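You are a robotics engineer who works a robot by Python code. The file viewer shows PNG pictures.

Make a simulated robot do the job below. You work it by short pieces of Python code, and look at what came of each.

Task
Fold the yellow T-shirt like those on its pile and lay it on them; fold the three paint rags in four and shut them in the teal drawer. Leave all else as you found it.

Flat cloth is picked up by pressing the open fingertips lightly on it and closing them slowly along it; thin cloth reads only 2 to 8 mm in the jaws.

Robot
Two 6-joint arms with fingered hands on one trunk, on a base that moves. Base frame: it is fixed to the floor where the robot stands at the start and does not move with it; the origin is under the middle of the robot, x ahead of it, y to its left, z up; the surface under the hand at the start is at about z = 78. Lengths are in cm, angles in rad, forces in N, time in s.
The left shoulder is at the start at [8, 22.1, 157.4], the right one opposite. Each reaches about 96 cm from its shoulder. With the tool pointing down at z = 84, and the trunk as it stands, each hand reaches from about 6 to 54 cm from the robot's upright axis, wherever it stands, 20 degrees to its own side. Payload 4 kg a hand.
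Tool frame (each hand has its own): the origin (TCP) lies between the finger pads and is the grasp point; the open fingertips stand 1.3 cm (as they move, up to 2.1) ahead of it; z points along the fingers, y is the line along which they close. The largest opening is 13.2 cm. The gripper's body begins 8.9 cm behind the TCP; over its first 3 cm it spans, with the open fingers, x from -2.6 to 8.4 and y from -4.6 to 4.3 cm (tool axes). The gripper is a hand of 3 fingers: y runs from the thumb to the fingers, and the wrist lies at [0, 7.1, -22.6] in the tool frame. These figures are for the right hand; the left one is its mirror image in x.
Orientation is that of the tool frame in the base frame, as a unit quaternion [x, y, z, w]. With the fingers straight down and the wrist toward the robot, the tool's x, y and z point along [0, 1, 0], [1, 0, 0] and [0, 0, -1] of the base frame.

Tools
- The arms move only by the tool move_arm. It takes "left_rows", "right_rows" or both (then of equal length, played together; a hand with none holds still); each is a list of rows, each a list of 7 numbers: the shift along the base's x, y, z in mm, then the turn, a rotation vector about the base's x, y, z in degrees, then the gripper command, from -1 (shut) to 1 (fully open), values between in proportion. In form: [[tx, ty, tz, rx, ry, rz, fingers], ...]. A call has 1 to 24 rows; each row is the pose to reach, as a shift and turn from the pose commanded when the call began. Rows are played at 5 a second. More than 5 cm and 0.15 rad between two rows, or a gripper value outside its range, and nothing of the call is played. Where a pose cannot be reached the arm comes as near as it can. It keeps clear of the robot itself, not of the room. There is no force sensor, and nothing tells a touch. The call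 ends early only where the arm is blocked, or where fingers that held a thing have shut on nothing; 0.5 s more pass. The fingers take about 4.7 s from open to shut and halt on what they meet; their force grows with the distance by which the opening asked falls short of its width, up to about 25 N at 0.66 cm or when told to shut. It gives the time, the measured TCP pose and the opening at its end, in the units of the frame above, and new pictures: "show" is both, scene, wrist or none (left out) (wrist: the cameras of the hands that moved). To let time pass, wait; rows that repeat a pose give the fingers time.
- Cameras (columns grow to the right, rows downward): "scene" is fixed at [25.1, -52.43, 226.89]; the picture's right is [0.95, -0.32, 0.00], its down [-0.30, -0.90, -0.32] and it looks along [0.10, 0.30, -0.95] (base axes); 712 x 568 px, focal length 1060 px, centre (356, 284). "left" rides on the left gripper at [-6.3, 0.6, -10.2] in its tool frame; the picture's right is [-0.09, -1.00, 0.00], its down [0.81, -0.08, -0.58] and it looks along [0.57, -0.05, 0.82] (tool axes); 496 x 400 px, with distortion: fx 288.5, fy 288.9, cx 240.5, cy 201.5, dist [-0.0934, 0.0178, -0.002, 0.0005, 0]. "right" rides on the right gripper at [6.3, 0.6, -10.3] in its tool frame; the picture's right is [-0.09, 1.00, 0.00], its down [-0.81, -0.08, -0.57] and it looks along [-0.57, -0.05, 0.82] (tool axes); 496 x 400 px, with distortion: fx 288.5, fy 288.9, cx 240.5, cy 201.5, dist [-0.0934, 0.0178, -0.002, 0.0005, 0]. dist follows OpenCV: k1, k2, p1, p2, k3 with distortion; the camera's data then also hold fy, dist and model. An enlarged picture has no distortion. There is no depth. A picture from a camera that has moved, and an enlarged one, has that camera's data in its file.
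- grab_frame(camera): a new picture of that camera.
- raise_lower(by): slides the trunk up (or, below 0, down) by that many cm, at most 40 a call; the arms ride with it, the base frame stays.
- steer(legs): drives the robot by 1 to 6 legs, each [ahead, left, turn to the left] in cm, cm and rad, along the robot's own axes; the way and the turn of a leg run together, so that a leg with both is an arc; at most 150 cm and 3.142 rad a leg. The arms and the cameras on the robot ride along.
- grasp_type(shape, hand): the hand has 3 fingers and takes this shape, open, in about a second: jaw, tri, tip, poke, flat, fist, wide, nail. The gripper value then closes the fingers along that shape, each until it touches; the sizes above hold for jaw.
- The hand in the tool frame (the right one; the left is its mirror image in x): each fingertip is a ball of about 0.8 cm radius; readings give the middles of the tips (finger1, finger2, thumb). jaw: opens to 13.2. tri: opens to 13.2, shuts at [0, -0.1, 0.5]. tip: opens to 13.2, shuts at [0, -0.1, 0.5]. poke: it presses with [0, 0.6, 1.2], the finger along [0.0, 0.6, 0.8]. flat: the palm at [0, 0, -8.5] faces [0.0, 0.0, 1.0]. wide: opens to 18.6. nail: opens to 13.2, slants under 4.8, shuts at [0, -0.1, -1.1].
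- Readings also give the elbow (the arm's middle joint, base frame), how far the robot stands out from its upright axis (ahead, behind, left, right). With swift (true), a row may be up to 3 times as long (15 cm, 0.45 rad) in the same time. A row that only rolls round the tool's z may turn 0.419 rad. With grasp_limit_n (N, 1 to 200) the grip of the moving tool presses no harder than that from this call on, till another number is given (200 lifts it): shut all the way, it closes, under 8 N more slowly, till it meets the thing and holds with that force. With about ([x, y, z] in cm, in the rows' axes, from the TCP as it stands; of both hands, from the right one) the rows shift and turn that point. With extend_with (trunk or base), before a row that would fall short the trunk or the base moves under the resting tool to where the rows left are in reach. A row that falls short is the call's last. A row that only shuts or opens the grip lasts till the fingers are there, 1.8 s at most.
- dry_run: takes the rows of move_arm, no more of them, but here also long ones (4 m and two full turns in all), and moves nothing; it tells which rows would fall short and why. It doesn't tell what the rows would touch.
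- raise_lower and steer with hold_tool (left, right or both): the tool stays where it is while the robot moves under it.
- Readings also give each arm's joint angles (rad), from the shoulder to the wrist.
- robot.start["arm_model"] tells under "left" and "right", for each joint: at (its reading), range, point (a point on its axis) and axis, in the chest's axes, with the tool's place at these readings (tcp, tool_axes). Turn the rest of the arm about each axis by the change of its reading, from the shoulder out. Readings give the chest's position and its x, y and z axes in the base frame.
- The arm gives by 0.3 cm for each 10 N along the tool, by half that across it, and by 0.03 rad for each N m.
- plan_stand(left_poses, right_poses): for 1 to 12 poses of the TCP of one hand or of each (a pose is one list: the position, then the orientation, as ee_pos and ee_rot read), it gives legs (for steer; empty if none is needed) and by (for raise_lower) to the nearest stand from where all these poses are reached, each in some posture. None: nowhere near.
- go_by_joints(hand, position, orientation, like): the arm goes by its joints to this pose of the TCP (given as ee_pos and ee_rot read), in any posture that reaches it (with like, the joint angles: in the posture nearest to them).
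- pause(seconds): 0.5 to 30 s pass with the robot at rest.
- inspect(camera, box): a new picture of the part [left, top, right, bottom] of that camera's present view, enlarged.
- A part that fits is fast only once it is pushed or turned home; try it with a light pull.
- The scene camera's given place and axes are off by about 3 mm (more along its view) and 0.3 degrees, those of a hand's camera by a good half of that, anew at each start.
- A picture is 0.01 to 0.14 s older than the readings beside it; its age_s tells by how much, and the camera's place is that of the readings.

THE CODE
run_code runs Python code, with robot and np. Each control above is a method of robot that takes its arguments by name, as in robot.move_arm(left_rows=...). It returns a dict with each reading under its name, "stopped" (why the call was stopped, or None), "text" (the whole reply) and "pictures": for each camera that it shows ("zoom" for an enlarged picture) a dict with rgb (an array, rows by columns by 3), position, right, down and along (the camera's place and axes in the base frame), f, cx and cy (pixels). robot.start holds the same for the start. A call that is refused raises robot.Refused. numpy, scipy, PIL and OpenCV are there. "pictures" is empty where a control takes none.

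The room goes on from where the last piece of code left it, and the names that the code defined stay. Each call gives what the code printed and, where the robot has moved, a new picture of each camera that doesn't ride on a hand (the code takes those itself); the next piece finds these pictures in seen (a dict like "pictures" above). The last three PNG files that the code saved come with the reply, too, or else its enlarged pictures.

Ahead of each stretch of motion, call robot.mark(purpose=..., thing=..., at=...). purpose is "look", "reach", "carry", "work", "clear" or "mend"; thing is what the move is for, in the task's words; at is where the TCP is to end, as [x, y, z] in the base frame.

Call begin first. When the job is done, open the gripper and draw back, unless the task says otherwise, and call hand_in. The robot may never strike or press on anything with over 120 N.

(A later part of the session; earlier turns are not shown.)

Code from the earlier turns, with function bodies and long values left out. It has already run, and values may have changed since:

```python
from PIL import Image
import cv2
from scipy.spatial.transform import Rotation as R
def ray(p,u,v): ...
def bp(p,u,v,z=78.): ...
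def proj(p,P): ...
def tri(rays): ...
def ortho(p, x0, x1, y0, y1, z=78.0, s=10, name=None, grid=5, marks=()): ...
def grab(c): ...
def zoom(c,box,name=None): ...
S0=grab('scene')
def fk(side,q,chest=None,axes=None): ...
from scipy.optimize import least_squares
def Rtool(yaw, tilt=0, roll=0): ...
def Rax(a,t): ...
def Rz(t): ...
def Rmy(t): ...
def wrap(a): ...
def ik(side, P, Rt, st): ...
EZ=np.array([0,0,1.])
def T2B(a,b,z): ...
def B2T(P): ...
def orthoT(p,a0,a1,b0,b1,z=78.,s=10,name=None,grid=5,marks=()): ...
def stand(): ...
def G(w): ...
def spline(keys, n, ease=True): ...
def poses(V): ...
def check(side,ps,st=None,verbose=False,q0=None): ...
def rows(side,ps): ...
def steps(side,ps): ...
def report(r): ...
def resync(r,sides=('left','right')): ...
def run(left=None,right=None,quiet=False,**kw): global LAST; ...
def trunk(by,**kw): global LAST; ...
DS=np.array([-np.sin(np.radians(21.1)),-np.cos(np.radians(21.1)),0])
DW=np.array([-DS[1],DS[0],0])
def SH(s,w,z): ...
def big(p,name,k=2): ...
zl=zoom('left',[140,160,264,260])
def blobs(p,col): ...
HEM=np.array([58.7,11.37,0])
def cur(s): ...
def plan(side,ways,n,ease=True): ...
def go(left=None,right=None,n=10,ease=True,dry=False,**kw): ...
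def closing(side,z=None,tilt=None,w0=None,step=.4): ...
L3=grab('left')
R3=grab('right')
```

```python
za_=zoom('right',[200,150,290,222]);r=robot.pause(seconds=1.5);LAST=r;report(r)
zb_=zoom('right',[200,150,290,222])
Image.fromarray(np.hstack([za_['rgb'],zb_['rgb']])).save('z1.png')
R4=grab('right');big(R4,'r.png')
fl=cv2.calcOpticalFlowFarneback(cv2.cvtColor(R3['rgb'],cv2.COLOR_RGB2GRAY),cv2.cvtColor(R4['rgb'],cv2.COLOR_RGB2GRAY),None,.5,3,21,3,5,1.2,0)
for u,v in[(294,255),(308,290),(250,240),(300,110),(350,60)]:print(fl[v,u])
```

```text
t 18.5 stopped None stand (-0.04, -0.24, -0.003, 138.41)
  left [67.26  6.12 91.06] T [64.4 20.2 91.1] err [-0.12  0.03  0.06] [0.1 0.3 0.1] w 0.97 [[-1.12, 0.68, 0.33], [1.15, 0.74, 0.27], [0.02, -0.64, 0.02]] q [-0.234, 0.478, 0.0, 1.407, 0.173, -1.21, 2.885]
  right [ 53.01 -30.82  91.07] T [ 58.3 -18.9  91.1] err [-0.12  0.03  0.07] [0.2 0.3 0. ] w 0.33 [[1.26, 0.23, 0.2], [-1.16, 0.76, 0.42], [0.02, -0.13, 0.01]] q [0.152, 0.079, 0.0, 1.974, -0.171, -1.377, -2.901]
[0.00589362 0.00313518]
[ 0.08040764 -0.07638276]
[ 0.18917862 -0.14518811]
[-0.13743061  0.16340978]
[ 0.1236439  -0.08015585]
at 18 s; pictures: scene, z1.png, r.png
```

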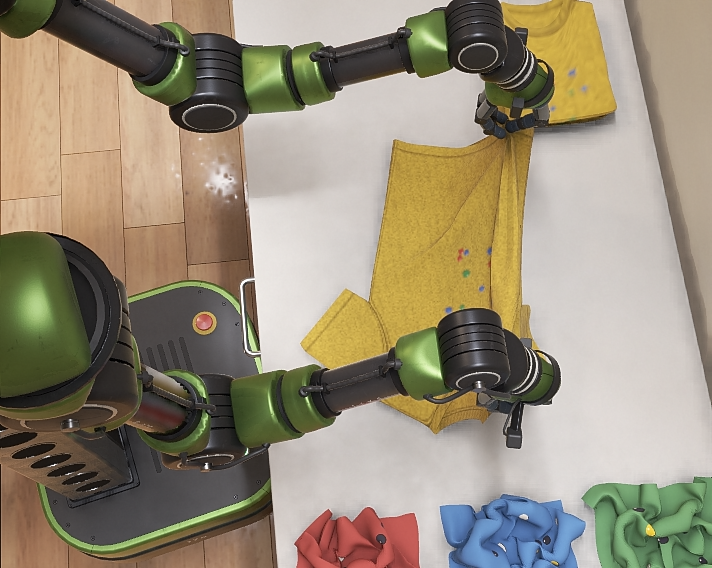

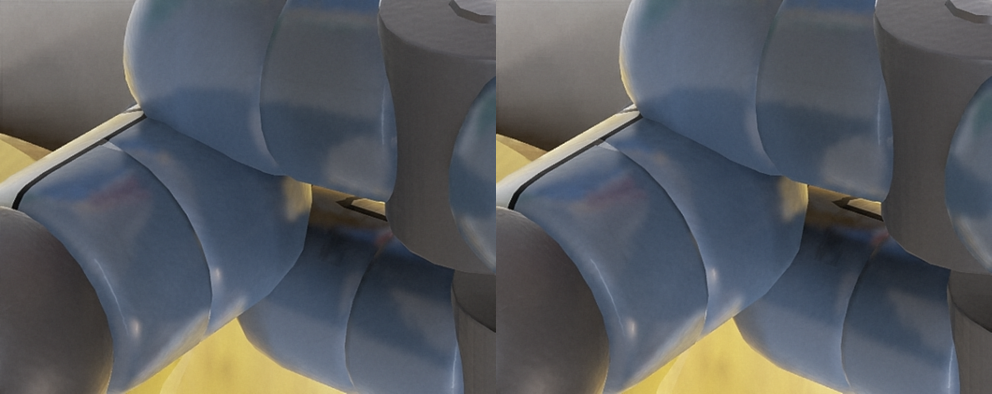

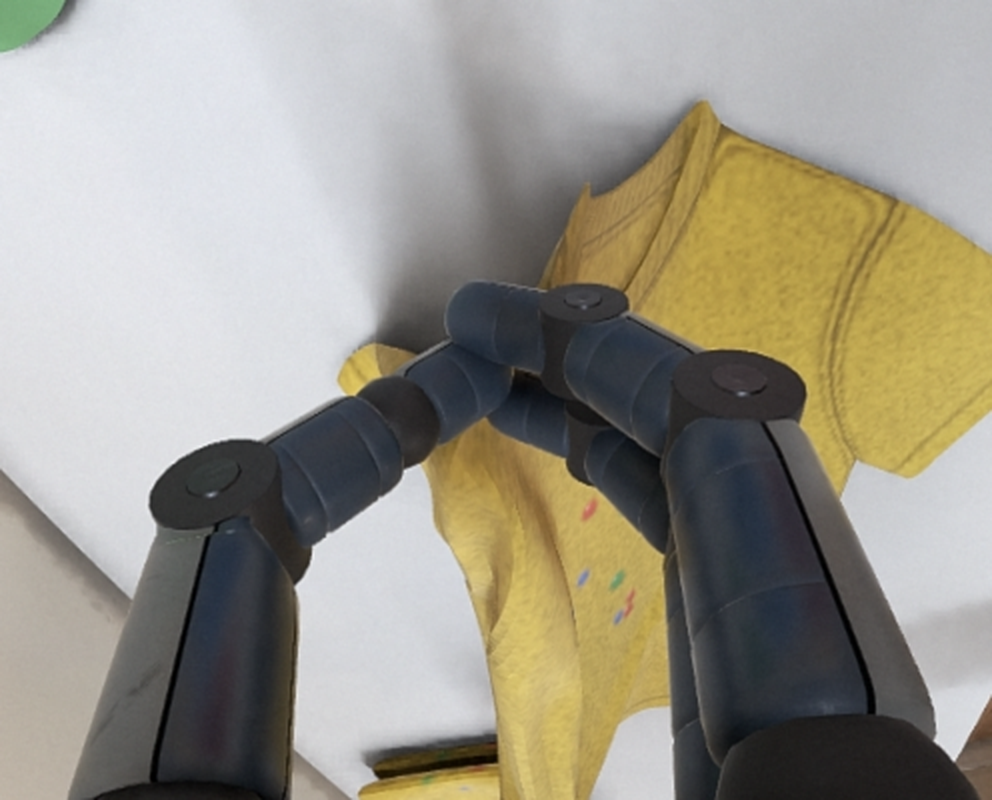

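```python
r=go([(.3,[*SH(1.8,12.5,98),151,0,0,0]),(1,[*SH(1.8,18,115.5),148,0,0,0])],[(.3,[*SH(40.8,12.5,98),155,0,0,0]),(1,[*SH(40.8,18,115.5),153,0,0,0])],n=16)
L3=grab('left');R3=grab('right');big(L3,'l.png');big(R3,'r.png')
```

```text
left margin,jump (0.11, 0.04) step (np.float64(1.92), 0.006)
right margin,jump (0.03, 0.05) step (np.float64(1.92), 0.004)
t 22.3 stopped None stand (-0.04, -0.24, -0.003, 138.41)
  left [ 74.75   3.25 115.54] T [ 72.4  19.  115.5] err [-0.1   0.04  0.04] [0.2 0.3 0.3] w 0.97 [[-1.12, 0.68, 0.33], [1.15, 0.74, 0.27], [0.02, -0.64, 0.02]] q [-0.246, 0.963, 0.0, 1.276, 0.192, -1.566, 2.899]
  right [ 60.75 -33.14 115.55] T [ 66.4 -19.6 115.6] err [-0.06  0.03  0.05] [0.4 0.2 0.1] w 0.33 [[1.26, 0.23, 0.2], [-1.16, 0.76, 0.42], [-0.06, -0.1, -0.15]] q [0.169, 0.656, 0.0, 1.946, -0.201, -1.922, -2.974]
at 23 s; pictures: scene, l.png, r.png
```

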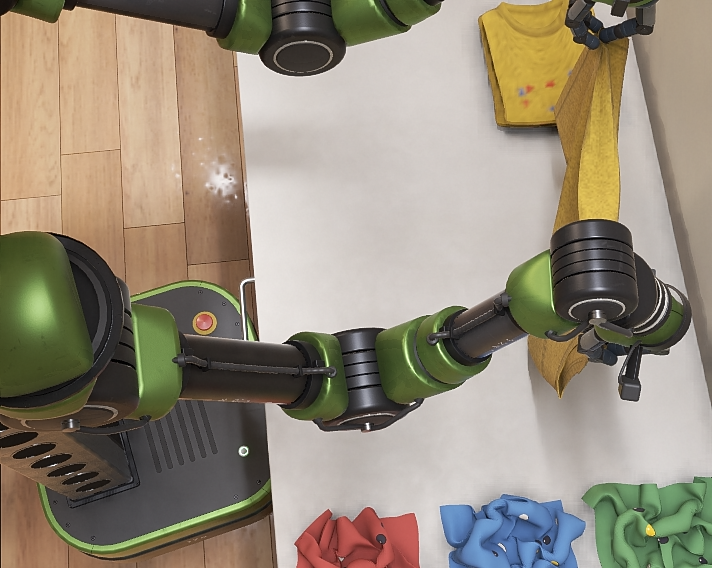

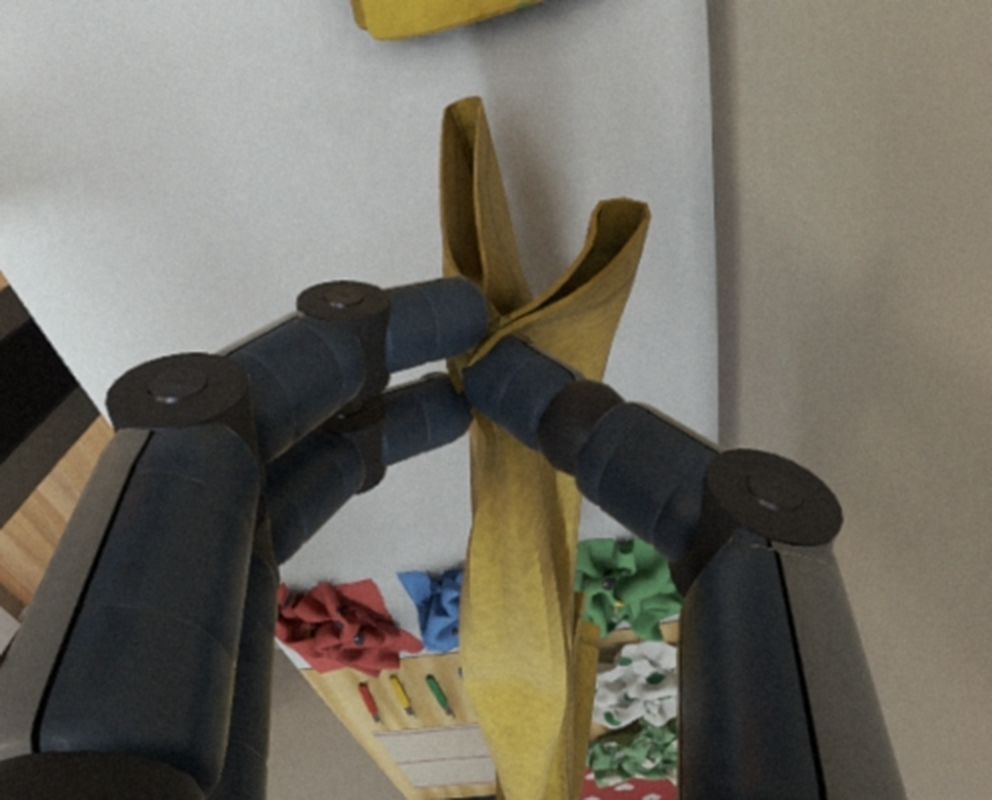

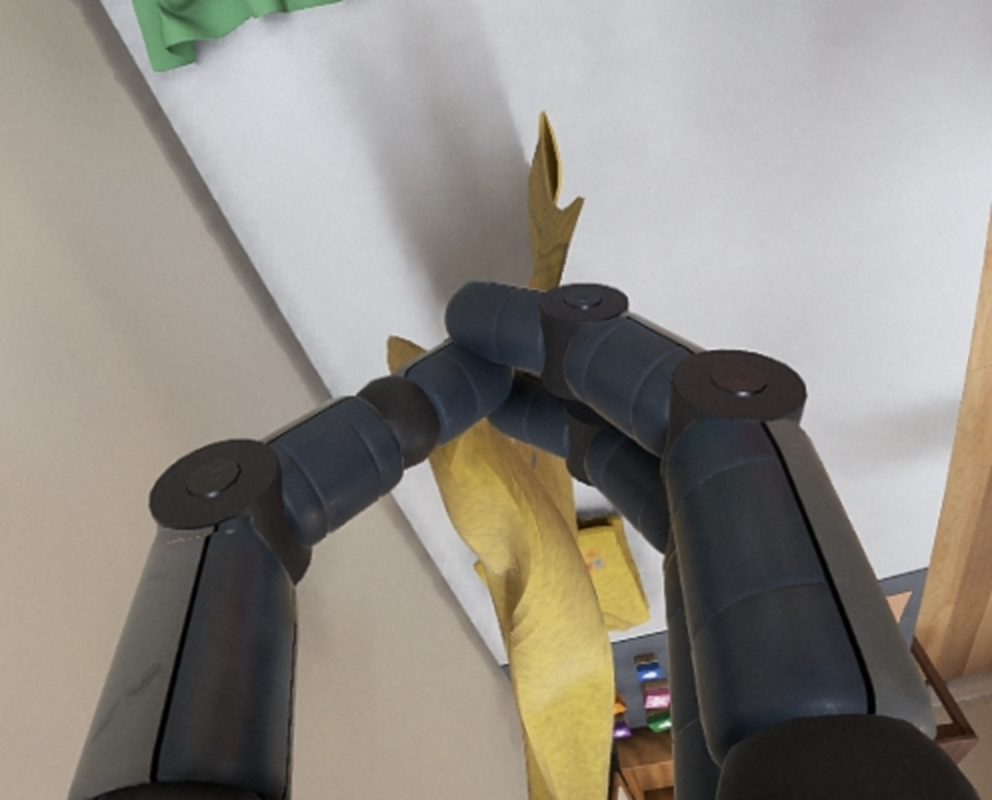

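```python
S3=seen['scene']
def SHinv(P):d=np.array(P)-HEM;return np.array([d@DS,d@DW,P[2]]).round(2)
X,e=tri([ray(S3,559,398),ray(R3,272,56)]);print(SHinv(X),e)
wl=[(.12,[*SH(1.8,15.5,111.5),149,0,0,0]),(.85,[*SH(1.8,-11.5,83.8),157,-18,0,0]),(1,[*SH(1.8,-16,80.6),159,-25,0,0])]
wr=[(.12,[*SH(40.8,15.5,111.5),153,0,0,0]),(.85,[*SH(40.8,-11.5,83.8),157,-18,0,0]),(1,[*SH(40.8,-16,80.6),159,-25,0,0])]
V=go(wl,wr,n=24,dry=True)
check('right',poses(V['right']),verbose=True)
print(robot.dry_run(left_rows=rows('left',poses(V['left'])),right_rows=rows('right',poses(V['right'])))['text'])
print(B2T(SH(40.8,-16,80)),B2T(SH(44,-16,80)))
```

```text
[ 43.07  14.85 101.99] [0.27209752484974686, 0.272097524849757]
left margin,jump (0.09, 0.09) step (np.float64(2.66), 0.04)
right margin,jump (0.03, 0.17) step (np.float64(2.66), 0.041)
0 [ 60.6 -33.1 115.1] [ 0.16  0.65  0.    1.93 -0.21 -1.91 -2.97] 0.03
1 [ 60.  -32.9 114. ] [ 0.15  0.61  0.    1.96 -0.21 -1.89 -2.97] 0.04
2 [ 59.1 -32.5 112.5] [ 0.15  0.57  0.    1.99 -0.21 -1.88 -2.96] 0.04
3 [ 58.1 -32.1 110.9] [ 0.15  0.51  0.    2.02 -0.21 -1.86 -2.95] 0.05
4 [ 56.9 -31.7 109.3] [ 0.14  0.46  0.    2.06 -0.22 -1.84 -2.94] 0.06
5 [ 55.6 -31.2 107.5] [ 0.13  0.39  0.    2.1  -0.22 -1.81 -2.93] 0.07
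6 [ 54.2 -30.6 105.7] [ 0.12  0.32  0.    2.14 -0.23 -1.77 -2.92] 0.08
7 [ 52.6 -30.  103.8] [ 0.11  0.24  0.    2.19 -0.24 -1.73 -2.91] 0.09
8 [ 51.  -29.4 101.9] [ 0.09  0.16  0.    2.23 -0.25 -1.67 -2.89] 0.11
9 [ 49.4 -28.8 100. ] [ 0.07  0.07  0.    2.26 -0.26 -1.61 -2.87] 0.13
10 [ 47.7 -28.1  98.1] [ 0.05 -0.02  0.    2.29 -0.28 -1.53 -2.84] 0.16
11 [ 45.9 -27.4  96.2] [ 0.03 -0.11  0.    2.32 -0.3  -1.45 -2.81] 0.19
12 [ 44.2 -26.8  94.3] [ 0.   -0.2   0.    2.33 -0.33 -1.37 -2.76] 0.23
13 [ 42.4 -26.1  92.5] [-0.03 -0.29  0.    2.34 -0.36 -1.27 -2.71] 0.22
14 [ 40.7 -25.4  90.7] [-0.07 -0.38  0.    2.34 -0.41 -1.18 -2.64] 0.22
15 [ 39.  -24.8  89.1] [-0.12 -0.46  0.    2.34 -0.47 -1.1  -2.55] 0.23
16 [ 37.3 -24.1  87.5] [-0.18 -0.53  0.    2.32 -0.55 -1.02 -2.45] 0.24
17 [ 35.8 -23.5  86. ] [-0.24 -0.6   0.    2.3  -0.65 -0.97 -2.32] 0.26
18 [ 34.3 -22.9  84.7] [-0.32 -0.65  0.    2.28 -0.76 -0.94 -2.17] 0.29
19 [ 32.9 -22.4  83.5] [-0.42 -0.69  0.    2.25 -0.87 -0.94 -2.02] 0.32
20 [ 31.6 -21.9  82.4] [-0.53 -0.73  0.    2.21 -0.99 -0.97 -1.85] 0.35
21 [ 30.3 -21.4  81.5] [-0.68 -0.75  0.    2.18 -1.1  -1.05 -1.69] 0.39
22 [ 29.4 -21.1  80.8] [-0.81 -0.77  0.    2.15 -1.16 -1.13 -1.57] 0.39
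23 [ 29.1 -20.9  80.6] [-0.85 -0.77  0.    2.14 -1.17 -1.17 -1.53] 0.38
every row is in reach
left fingertips at the last pose, as now bent (base frame): [[43.0, 16.8, 80.1], [42.0, 14.6, 80.1], [43.5, 15.3, 80.9]]
right fingertips at the last pose, as now bent (base frame): [[28.5, -22.0, 80.4], [28.9, -19.6, 80.0], [29.0, -20.9, 80.8]]
[ 32.85200845 -14.31541207  80.        ] [ 32.35693521 -17.47688364  80.        ]
at 23 s; pictures: scene
```

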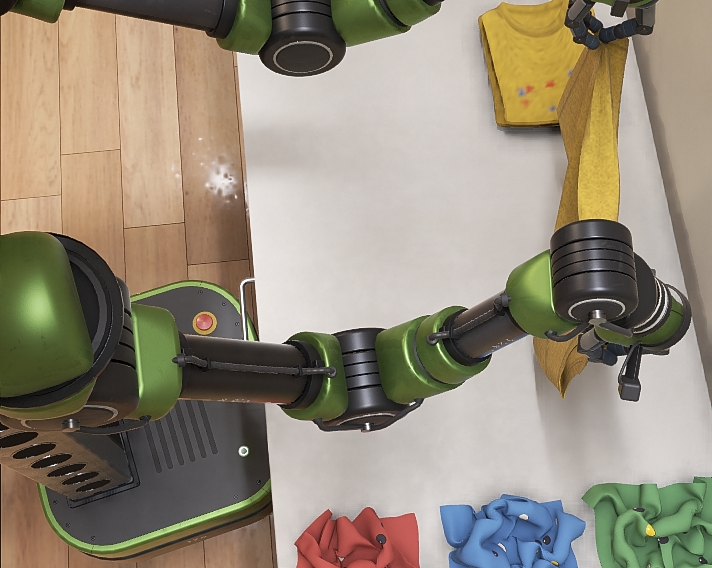

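```python
robot.mark(purpose='work',thing='yellow T-shirt',at=[float(x) for x in SH(1.8,-17.5,80.6)])
wl=[(.12,[*SH(1.8,14.8,112),149,0,0,0]),(.85,[*SH(1.8,-12.5,84.3),157,-16,0,0]),(1,[*SH(1.8,-17.5,80.6),159,-22,0,0])]
wr=[(.12,[*SH(40.8,14.8,112),153,0,0,0]),(.85,[*SH(40.8,-12.5,84.3),157,-16,0,0]),(1,[*SH(40.8,-17.5,80.6),159,-22,0,0])]
r=go(wl,wr,n=24)
L3=grab('left');R3=grab('right');big(L3,'l.png');big(R3,'r.png')
```

```text
left margin,jump (0.08, 0.08) step (np.float64(2.62), 0.035)
right margin,jump (0.03, 0.17) step (np.float64(2.62), 0.035)
t 29.0 stopped None stand (-0.04, -0.24, -0.003, 138.41)
  left [41.58 16.01 80.67] T [37.3 24.4 80.7] err [-0.15  0.02  0.07] [ 0.3  0.2 -0.1] w 0.95 [[-1.15, 0.69, 0.28], [1.21, 0.7, 0.27], [0.02, -0.64, 0.02]] q [-0.037, -0.494, 0.0, 2.042, 0.56, -0.565, 2.489]
  right [ 27.59 -20.34  80.72] T [ 31.3 -14.1  80.7] err [-0.1   0.05  0.12] [ 0.4  0.1 -0. ] w 0.33 [[1.26, 0.23, 0.2], [-1.16, 0.76, 0.42], [-0.06, -0.1, -0.15]] q [-0.897, -0.785, 0.0, 2.168, -1.112, -1.211, -1.541]
at 29 s; pictures: scene, l.png, r.png
```

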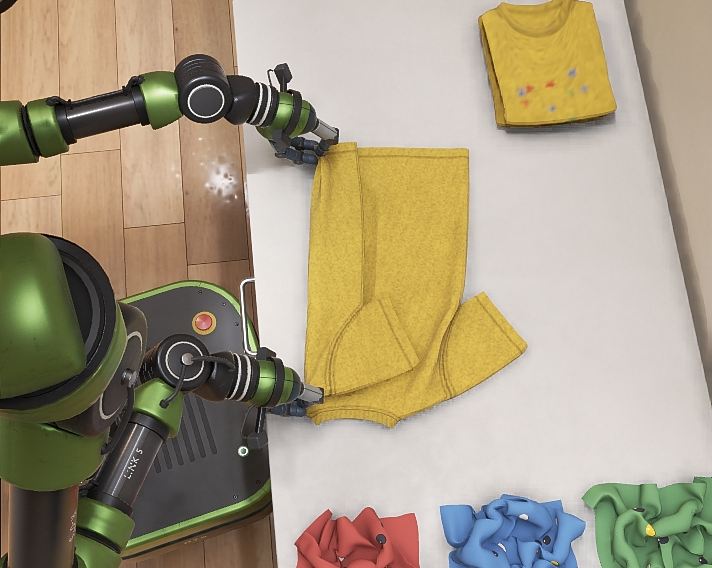

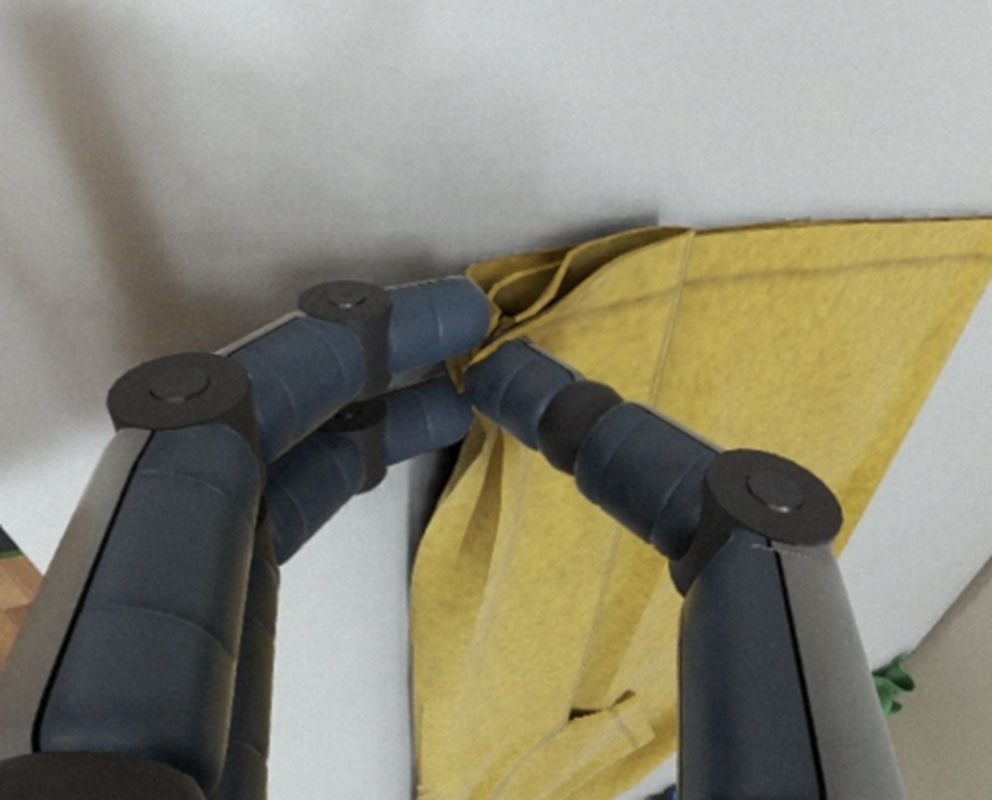

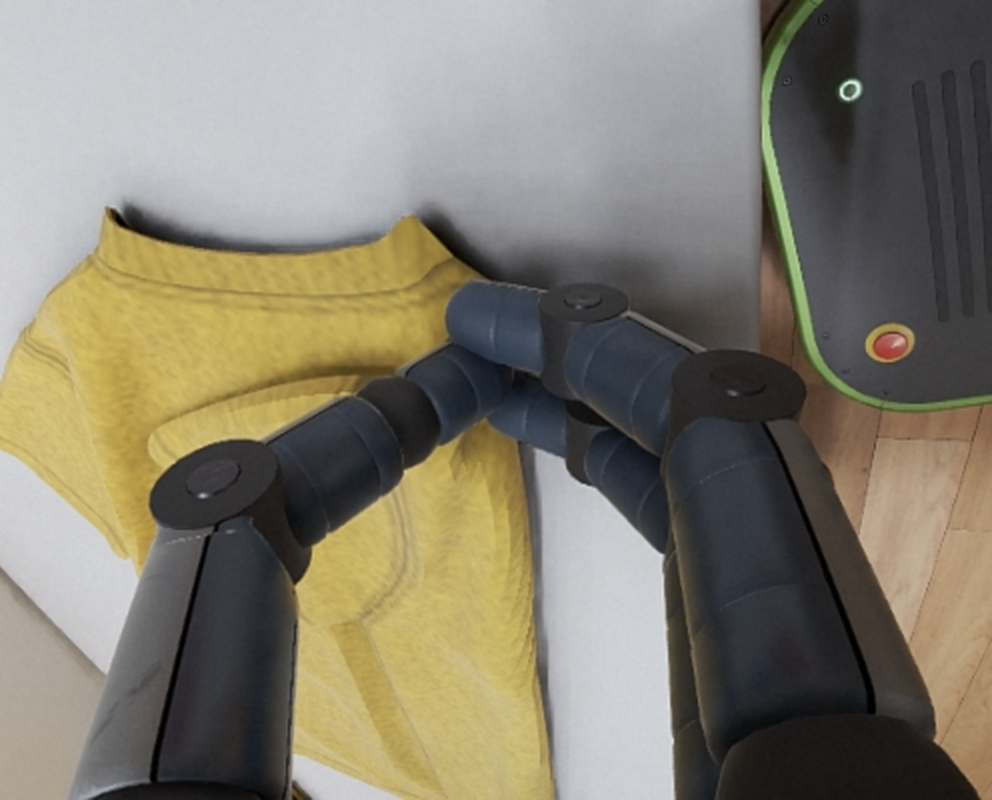

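```python
S4=seen['scene']
K3=[];K2=[]
def b2(p,col):
    im=p['rgb'].astype(float);r_,g_,b_=im[...,0],im[...,1],im[...,2]
    m={'red':(r_-g_>70),'blue':(b_-r_>5)&(b_>100)}[col]
    n,lab,st,c=cv2.connectedComponentsWithStats(m.astype(np.uint8))
    return [c[i] for i in range(1,n) if 12<st[i,4]<200]
for col in('red','blue'):
    for c in b2(S0,col):
        P=bp(S0,*c,78.45)
        for cl in blobs(zl,col):
            Q=bp(zl,*cl,78.45)+[.15,.1,0]
            if np.linalg.norm(P-Q-[.6,.6,0])<.6:K3.append(Q);K2.append(c)
print(len(K3))
K3+=[[43.2,17.3,78.4],[74.1,5.43,78.4],[47.5,-32.55,78.4],[37.46,-28.7,78.4]]
K2+=[(324.5,146.8),(540,155),(370+556/5.933-.4,400+255/5.933-.4),(370+104/5.933-.4,400+237/5.933-.4)]
def adj(p,x):
    q=dict(p);M=R.from_rotvec(x[:3],degrees=True).as_matrix()
    for k in('right','down','along'):q[k]=M@np.array(p[k])
    q['position']=np.array(p['position'])+x[3:];return q
f=lambda x:np.r_[(proj(adj(S0,x),K3)-np.array(K2)).ravel()/.8,x[:3]/.3,x[3:]/[.3,.3,.7]]
XS=least_squares(f,np.zeros(6)).x;print(XS.round(2),f(XS).round(1))
def SC(p):return adj(p,XS)
def orthoS(p,w0,w1,s0,s1,z=78.5,s=14,name=None,grid=5):
    # up = +w, right = +s ; column labels are -s
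    M=np.array([DW,-DS,EZ]);q=dict(p)
    for k in('right','down','along'):q[k]=M@np.array(p[k])
    q['position']=M@(np.array(p['position'])-HEM)
    return ortho(q,w0,w1,-s1,-s0,z,s,name,grid)
zs=zoom('scene',[240,120,640,440])
orthoS(SC(zs),-25,25,-8,52,z=78.6,s=18,name='o.png');
```

```text
10
[-0.18  0.13  0.1  -0.03 -0.08 -0.  ] [ 0.3 -0.2  0.2  0.1  0.3  0.3 -0.2  0.2  0.7 -0.6  0.5 -0.1 -0.1 -0.
 -0.2 -0.1  0.4  0.1  0.   0.2 -0.1  0.  -1.1 -0.  -0.1  0.2 -0.4  0.
 -0.6  0.4  0.3 -0.1 -0.3 -0. ]
at 29 s; pictures: o.png
```

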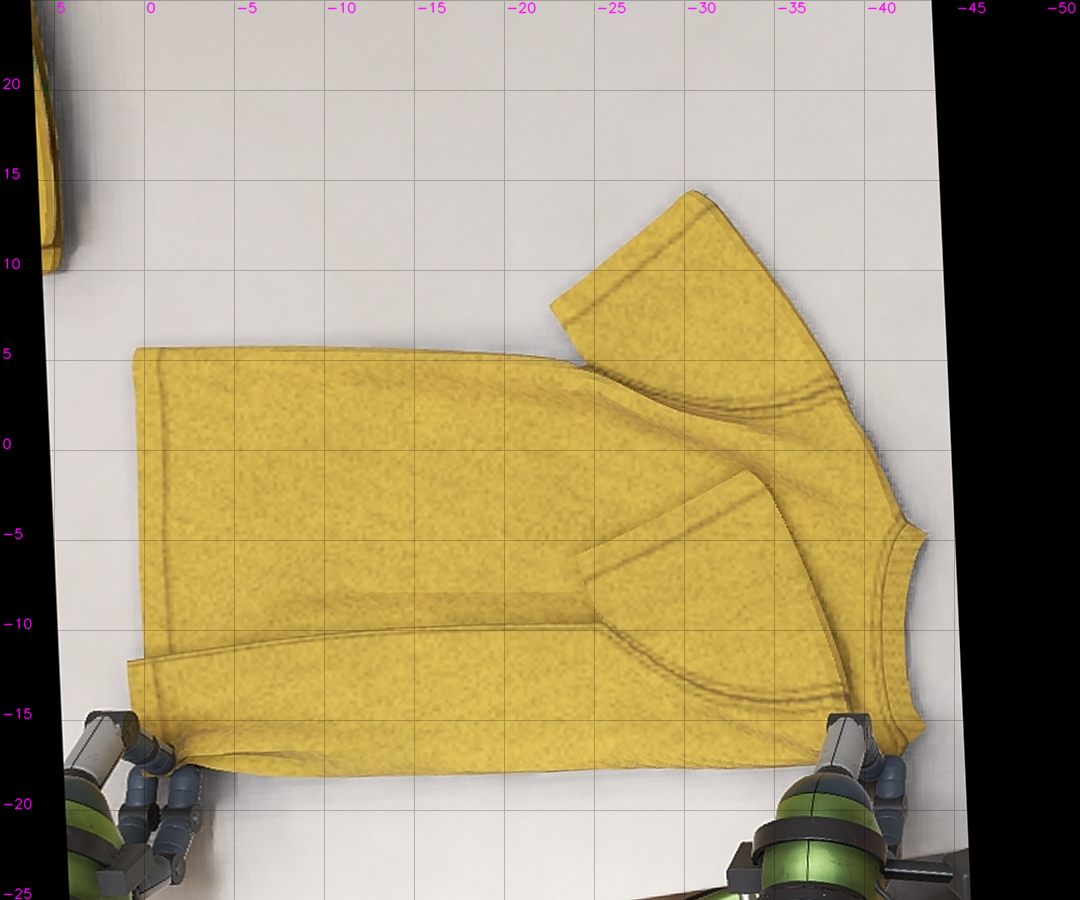

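```python
robot.mark(purpose='clear',thing='yellow T-shirt',at=[float(x) for x in SH(1.8,-19.5,85)])
wl=[(.55,[*SH(1.8,-17.9,80.7),159,-22,0,3.4]),(1,[*SH(1.8,-19.3,85),158,-18,0,4])]
wr=[(.55,[*SH(40.8,-17.9,80.7),159,-22,0,3.4]),(1,[*SH(40.8,-19.3,85),158,-18,0,4])]
def lin(side,ways,ns):
    V=[];a=np.array(cur(side),float)
    for w,n in zip(ways,ns):
        w=np.array(w,float)
        V+=[a+(w-a)*(i+1)/n for i in range(n)];a=w
    return np.array(V)
Vl=lin('left',[w[1] for w in wl],[6,3]);Vr=lin('right',[w[1] for w in wr],[6,3])
r=go(Vl,Vr)
robot.mark(purpose='reach',thing='yellow T-shirt',at=[float(x) for x in SH(1.6,3,79.3)])
r=go([(.45,[*SH(1.7,-9,87.5),156,-8,0,4]),(1,[*SH(1.6,3,85.5),154,1.2,0,4])],[(.45,[*SH(36,-6,87.5),157,-8,0,4]),(1,[*SH(30.3,10.5,85.5),153,1.2,0,4])],n=12)
L3=grab('left');R3=grab('right');big(L3,'l.png');big(R3,'r.png')
zs=zoom('scene',[240,120,640,440]);orthoS(SC(zs),-25,25,-8,52,z=78.6,s=18,name='o.png');
```

```text
left margin,jump (0.35, 0.07) step (np.float64(1.51), 0.024)
right margin,jump (0.23, 0.06) step (np.float64(1.51), 0.024)
t 32.8 stopped None stand (-0.04, -0.24, -0.003, 138.41)
  left [39.94 16.69 85.06] T [35.5 24.8 85.1] err [-0.11  0.05  0.06] [ 0.  -0.2  0.1] w 3.81 [[-1.25, 2.84, 0.61], [1.19, 2.81, 0.58], [-0.04, -2.86, 0.44]] q [-0.014, -0.517, 0.0, 2.21, 0.454, -0.763, 2.601]
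  right [ 25.89 -19.63  85.13] T [ 29.5 -13.7  85.1] err [-0.12  0.12  0.13] [ 0.2 -0.1 -0. ] w 3.98 [[1.09, 2.82, 0.55], [-1.23, 2.83, 0.64], [-0.06, -2.94, 0.38]] q [-0.976, -0.819, 0.0, 2.335, -1.012, -1.361, -1.635]
left margin,jump (0.11, 0.1) step (np.float64(2.42), 0.041)
right margin,jump (0.21, 0.22) step (np.float64(3.23), 0.041)
t 35.7 stopped None stand (-0.04, -0.24, -0.003, 138.41)
  left [60.87  8.84 85.54] T [57.6 21.5 85.5] err [-0.05  0.04  0.04] [-0.1 -0.   0.1] w 3.83 [[-1.25, 2.84, 0.61], [1.19, 2.81, 0.58], [-0.04, -2.86, 0.44]] q [-0.218, 0.274, 0.0, 1.555, 0.159, -1.168, 2.896]
  right [ 57.52 -20.58  85.51] T [60.6 -8.  85.5] err [-0.07  0.1   0.01] [-0.1  0.2 -0.1] w 3.98 [[1.09, 2.82, 0.55], [-1.23, 2.83, 0.64], [-0.06, -2.94, 0.38]] q [-0.105, 0.164, 0.0, 1.702, -0.365, -1.292, -2.571]
at 36 s; pictures: scene, l.png, r.png, o.png
```

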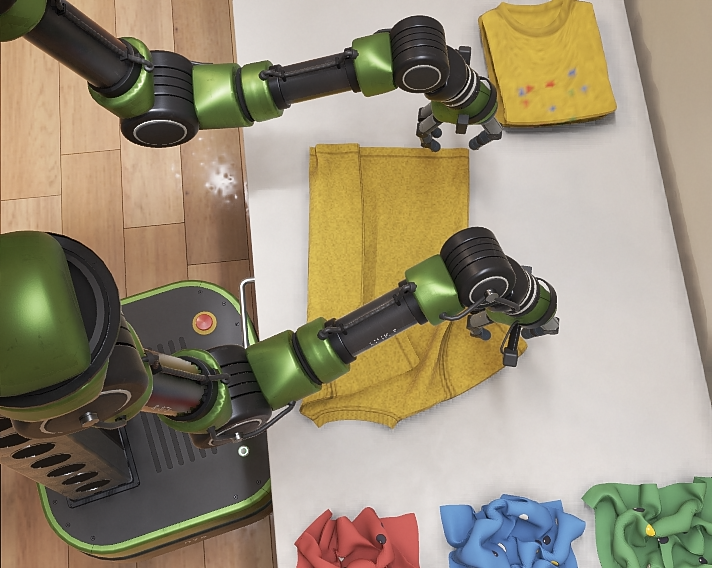

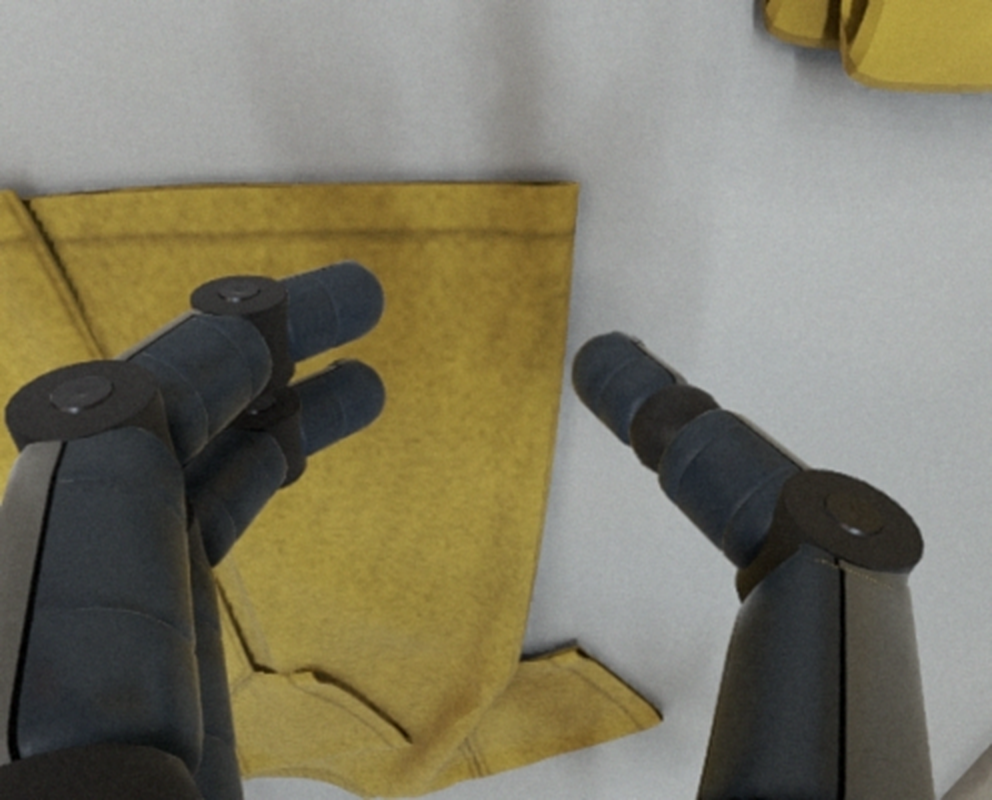

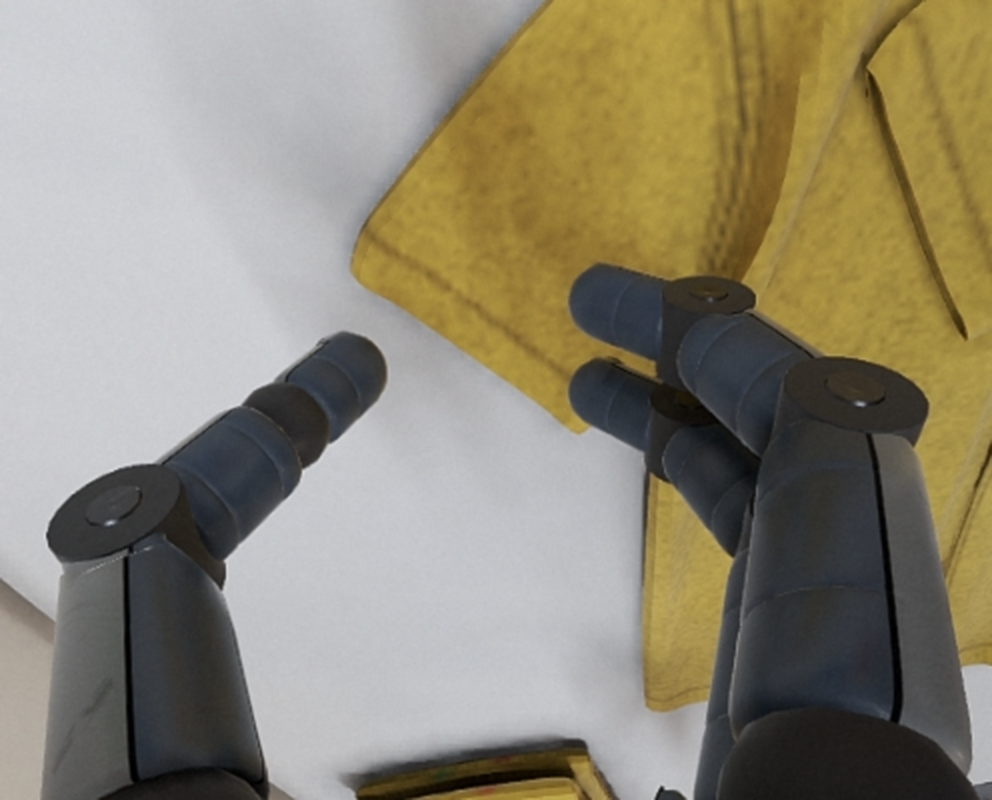

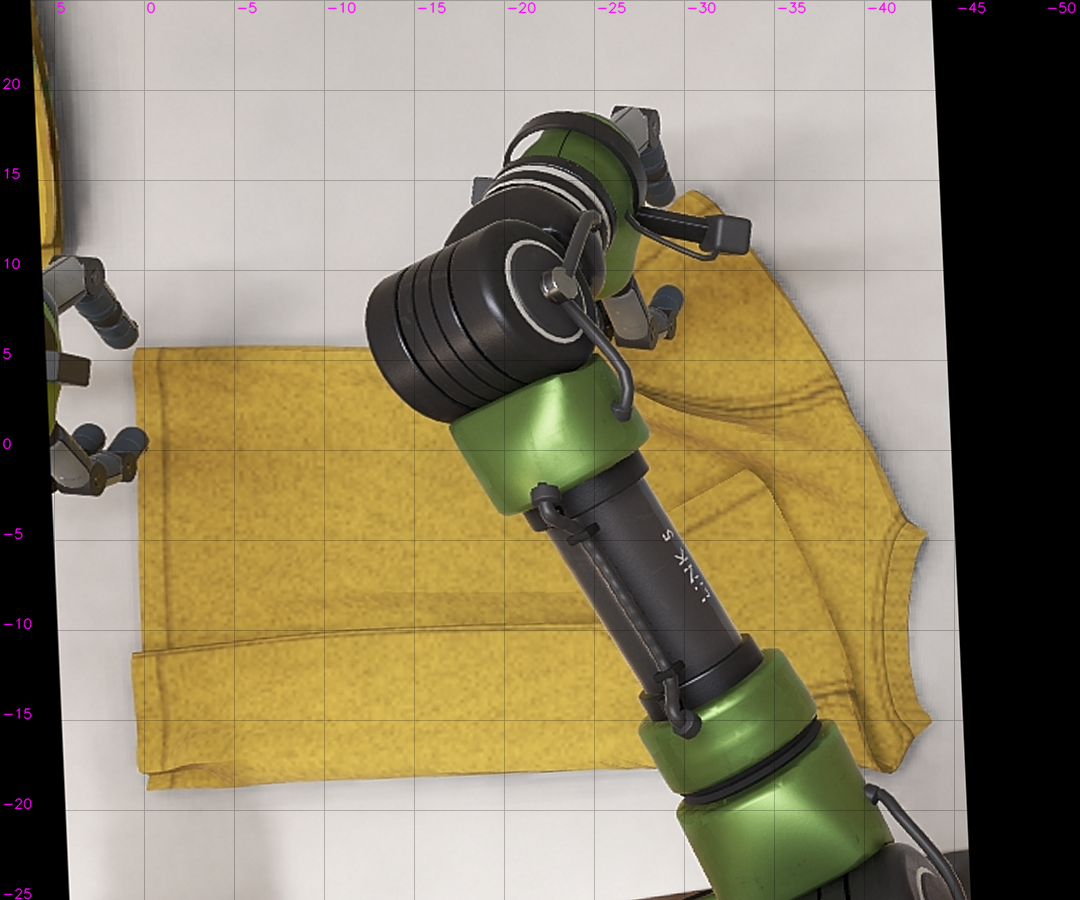

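```python
def yv(yaw):return np.array([np.cos(np.radians(yaw)),np.sin(np.radians(yaw)),0])
def closing(side,z=None,tilt=None,shift=0.,step=.4,dz=0.):
    # shift=+1: fingers stay, thumb slides; -1: thumb stays
    k=cur(side);w0=k[6];out=[]
    n=int(np.floor(w0/step+1e-6))
    for i in range(1,n+1):
        v=np.array(k,float);v[6]=w0*(1-i/n)
        v[:3]+=yv(k[3])*shift*w0/2*i/n
        if z is not None:v[2]=z
        v[2]+=dz*(i/n)**2
        if tilt is not None:v[4]=tilt
        out.append(v)
    out.append(out[-1])
    return np.array(out)
r=go([(.65,[*SH(1.6,2.6,81),156,1.2,0,3.7]),(1,[*SH(1.6,2.6,79.3),156,1.2,0,3.7])],[(.65,[*SH(30.3,10.2,81),153,1.2,0,4.3]),(1,[*SH(30.3,10.2,79.27),153,1.2,0,4.3])],n=6)
big(grab('left'),'l0.png',1)
robot.mark(purpose='work',thing='yellow T-shirt',at=[float(x) for x in SH(1.6,-5.3,81.2)])
r=go(closing('left',shift=1,step=.37,dz=-.1),closing('right',step=.43,dz=-.1))
L3=grab('left');R3=grab('right');big(L3,'l.png');big(R3,'r.png')
```

```text
left margin,jump (0.09, 0.04) step (np.float64(1.54), 0.015)
right margin,jump (0.44, 0.04) step (np.float64(1.53), 0.0)
t 37.5 stopped None stand (-0.04, -0.24, -0.003, 138.43)
  left [60.59  8.97 79.61] T [57.3 21.6 79.6] err [0.04 0.03 0.31] [-0.1 -0.  -0.3] w 3.65 [[-1.15, 2.75, 0.48], [1.2, 2.65, 0.58], [0.02, -2.74, 0.45]] q [-0.22, 0.255, 0.0, 1.405, 0.154, -0.997, 2.897]
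  right [ 57.27 -20.48  79.56] T [60.3 -7.9 79.6] err [-0.04  0.09  0.29] [-0.3 -0.2  0.1] w 4.29 [[1.22, 2.87, 0.45], [-1.21, 3.0, 0.68], [0.04, -2.97, 0.42]] q [-0.108, 0.141, 0.0, 1.555, -0.393, -1.129, -2.498]
left margin,jump (0.1, 0.01) step (np.float64(0.19), 0)
right margin,jump (0.51, 0.02) step (np.float64(0.02), 0)
t 39.9 stopped None stand (-0.04, -0.24, -0.003, 138.41)
  left [58.85  9.71 79.33] T [55.5 21.9 79.3] err [-0.01  0.02  0.13] [-0.1 -0.   0.2] w 1.06 [[-1.23, 0.72, 0.15], [1.2, 0.71, 0.27], [0.05, -0.68, -0.02]] q [-0.213, 0.202, 0.0, 1.471, 0.15, -1.009, 2.902]
  right [ 57.23 -20.44  79.27] T [60.3 -7.9 79.3] err [-0.08  0.13  0.1 ] [-0.2  0.1  0.1] w 1.08 [[1.25, 0.69, 0.25], [-1.2, 0.72, 0.19], [0.04, -0.45, -0.1]] q [-0.108, 0.141, 0.0, 1.548, -0.391, -1.127, -2.498]
at 40 s; pictures: scene, l0.png, l.png, r.png
```

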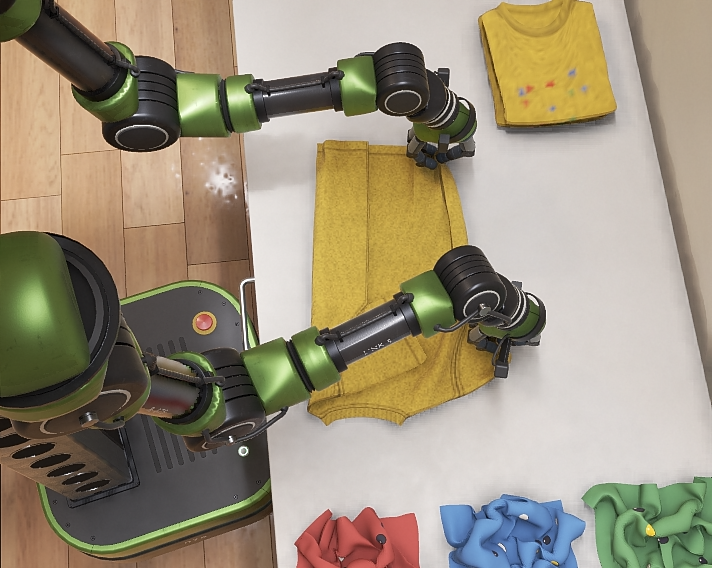

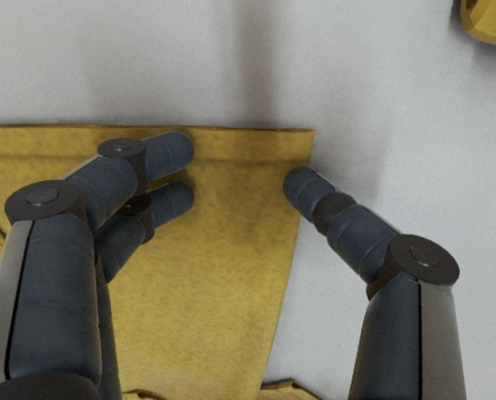

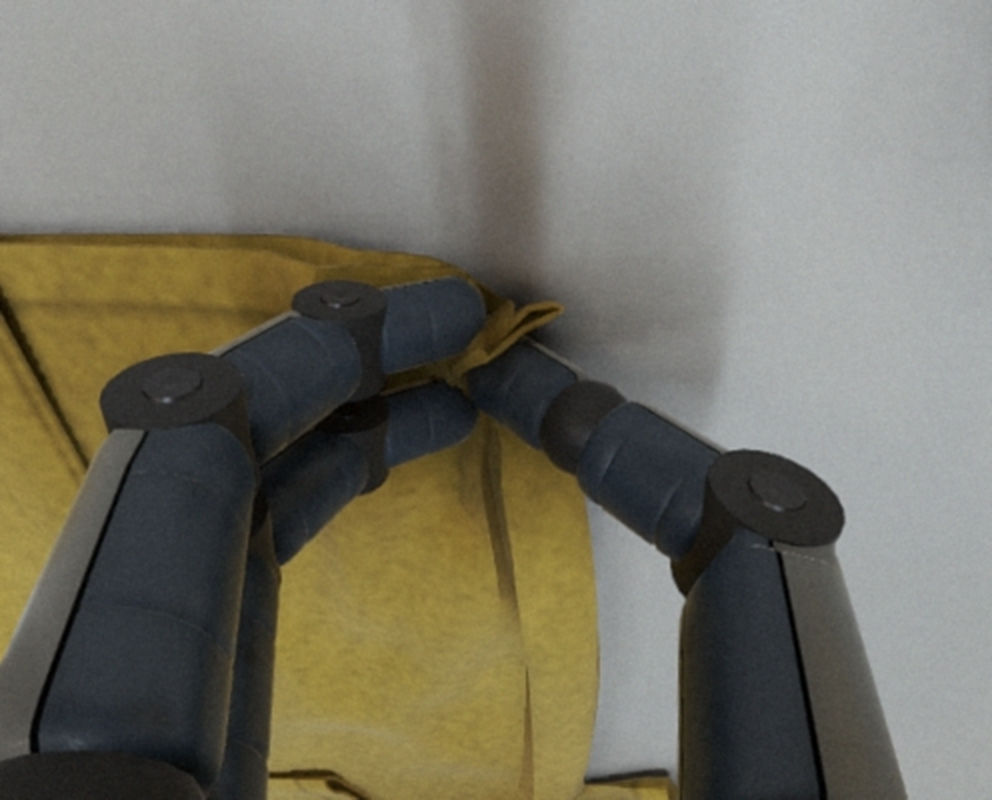

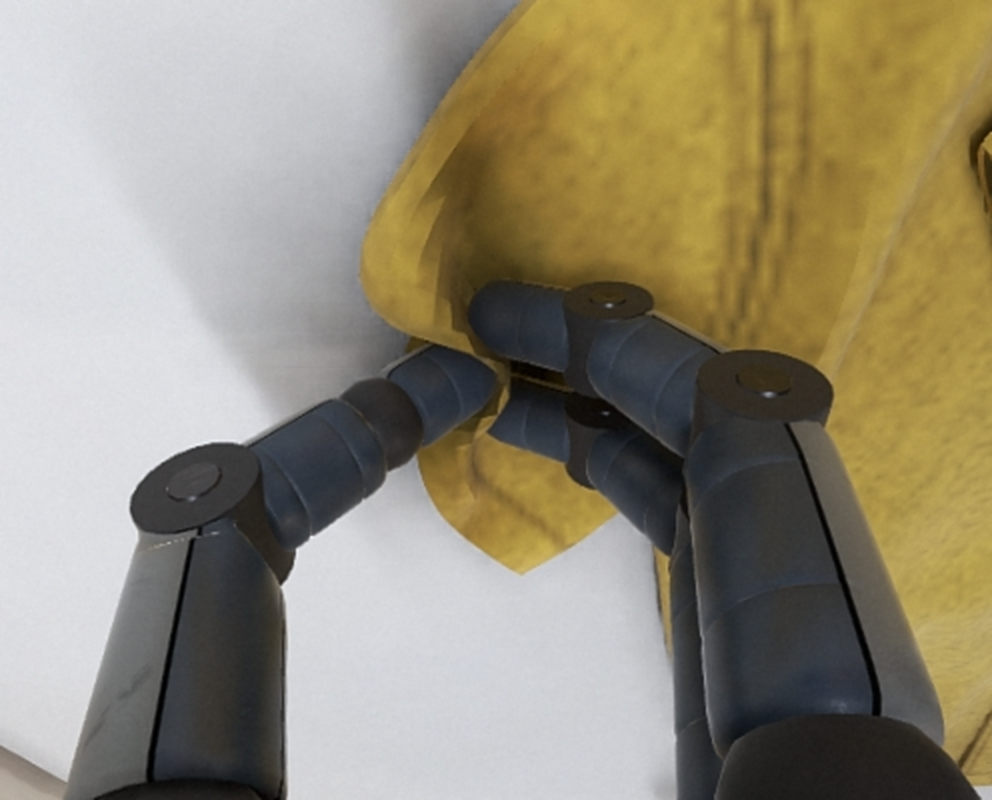

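```python
wl=[(.25,[*SH(1.6,1.0,82.0),156,1,0,0]),(.5,[*SH(1.6,-.9,83.4),156,-6,0,0]),(.78,[*SH(1.6,-3.2,82.8),156,-17,0,0]),(1,[*SH(1.6,-4.2,81.2),157,-25,0,0])]
wr=[(.25,[*SH(30.8,7.3,87.2),153,1,0,0]),(.5,[*SH(31.5,0,90.5),155,-6,0,0]),(.78,[*SH(32.3,-8,87.3),157,-17,0,0]),(1,[*SH(32.7,-11.5,81.8),159,-25,0,0])]
r=go(wl,wr,n=18)
L3=grab('left');R3=grab('right');big(L3,'l.png');big(R3,'r.png')
zs=zoom('scene',[240,120,640,440]);orthoS(SC(zs),-25,15,-8,52,z=79,s=18,name='o.png');
```

```text
left margin,jump (0.09, 0.07) step (np.float64(0.77), 0.045)
right margin,jump (0.34, 0.12) step (np.float64(2.33), 0.046)
t 48.1 stopped None stand (-0.04, -0.24, -0.003, 138.41)
  left [54.16 11.44 81.25] T [50.5 22.6 81.2] err [-0.05  0.05  0.05] [ 0.2 -0.   0.2] w 0.84 [[-1.23, 0.72, 0.15], [1.19, 0.68, 0.34], [0.05, -0.79, 0.1]] q [-0.143, -0.171, 0.0, 1.792, 0.454, -0.546, 2.634]
  right [ 36.18 -14.91  81.88] T [38.5 -6.9 81.9] err [-0.02  0.09  0.08] [ 0.2  0.2 -0. ] w 0.64 [[1.18, 0.63, 0.29], [-1.22, 0.63, 0.32], [0.02, -0.54, -0.01]] q [-0.77, -0.527, 0.0, 2.073, -1.101, -1.169, -1.738]
at 49 s; pictures: scene, l.png, r.png, o.png
```

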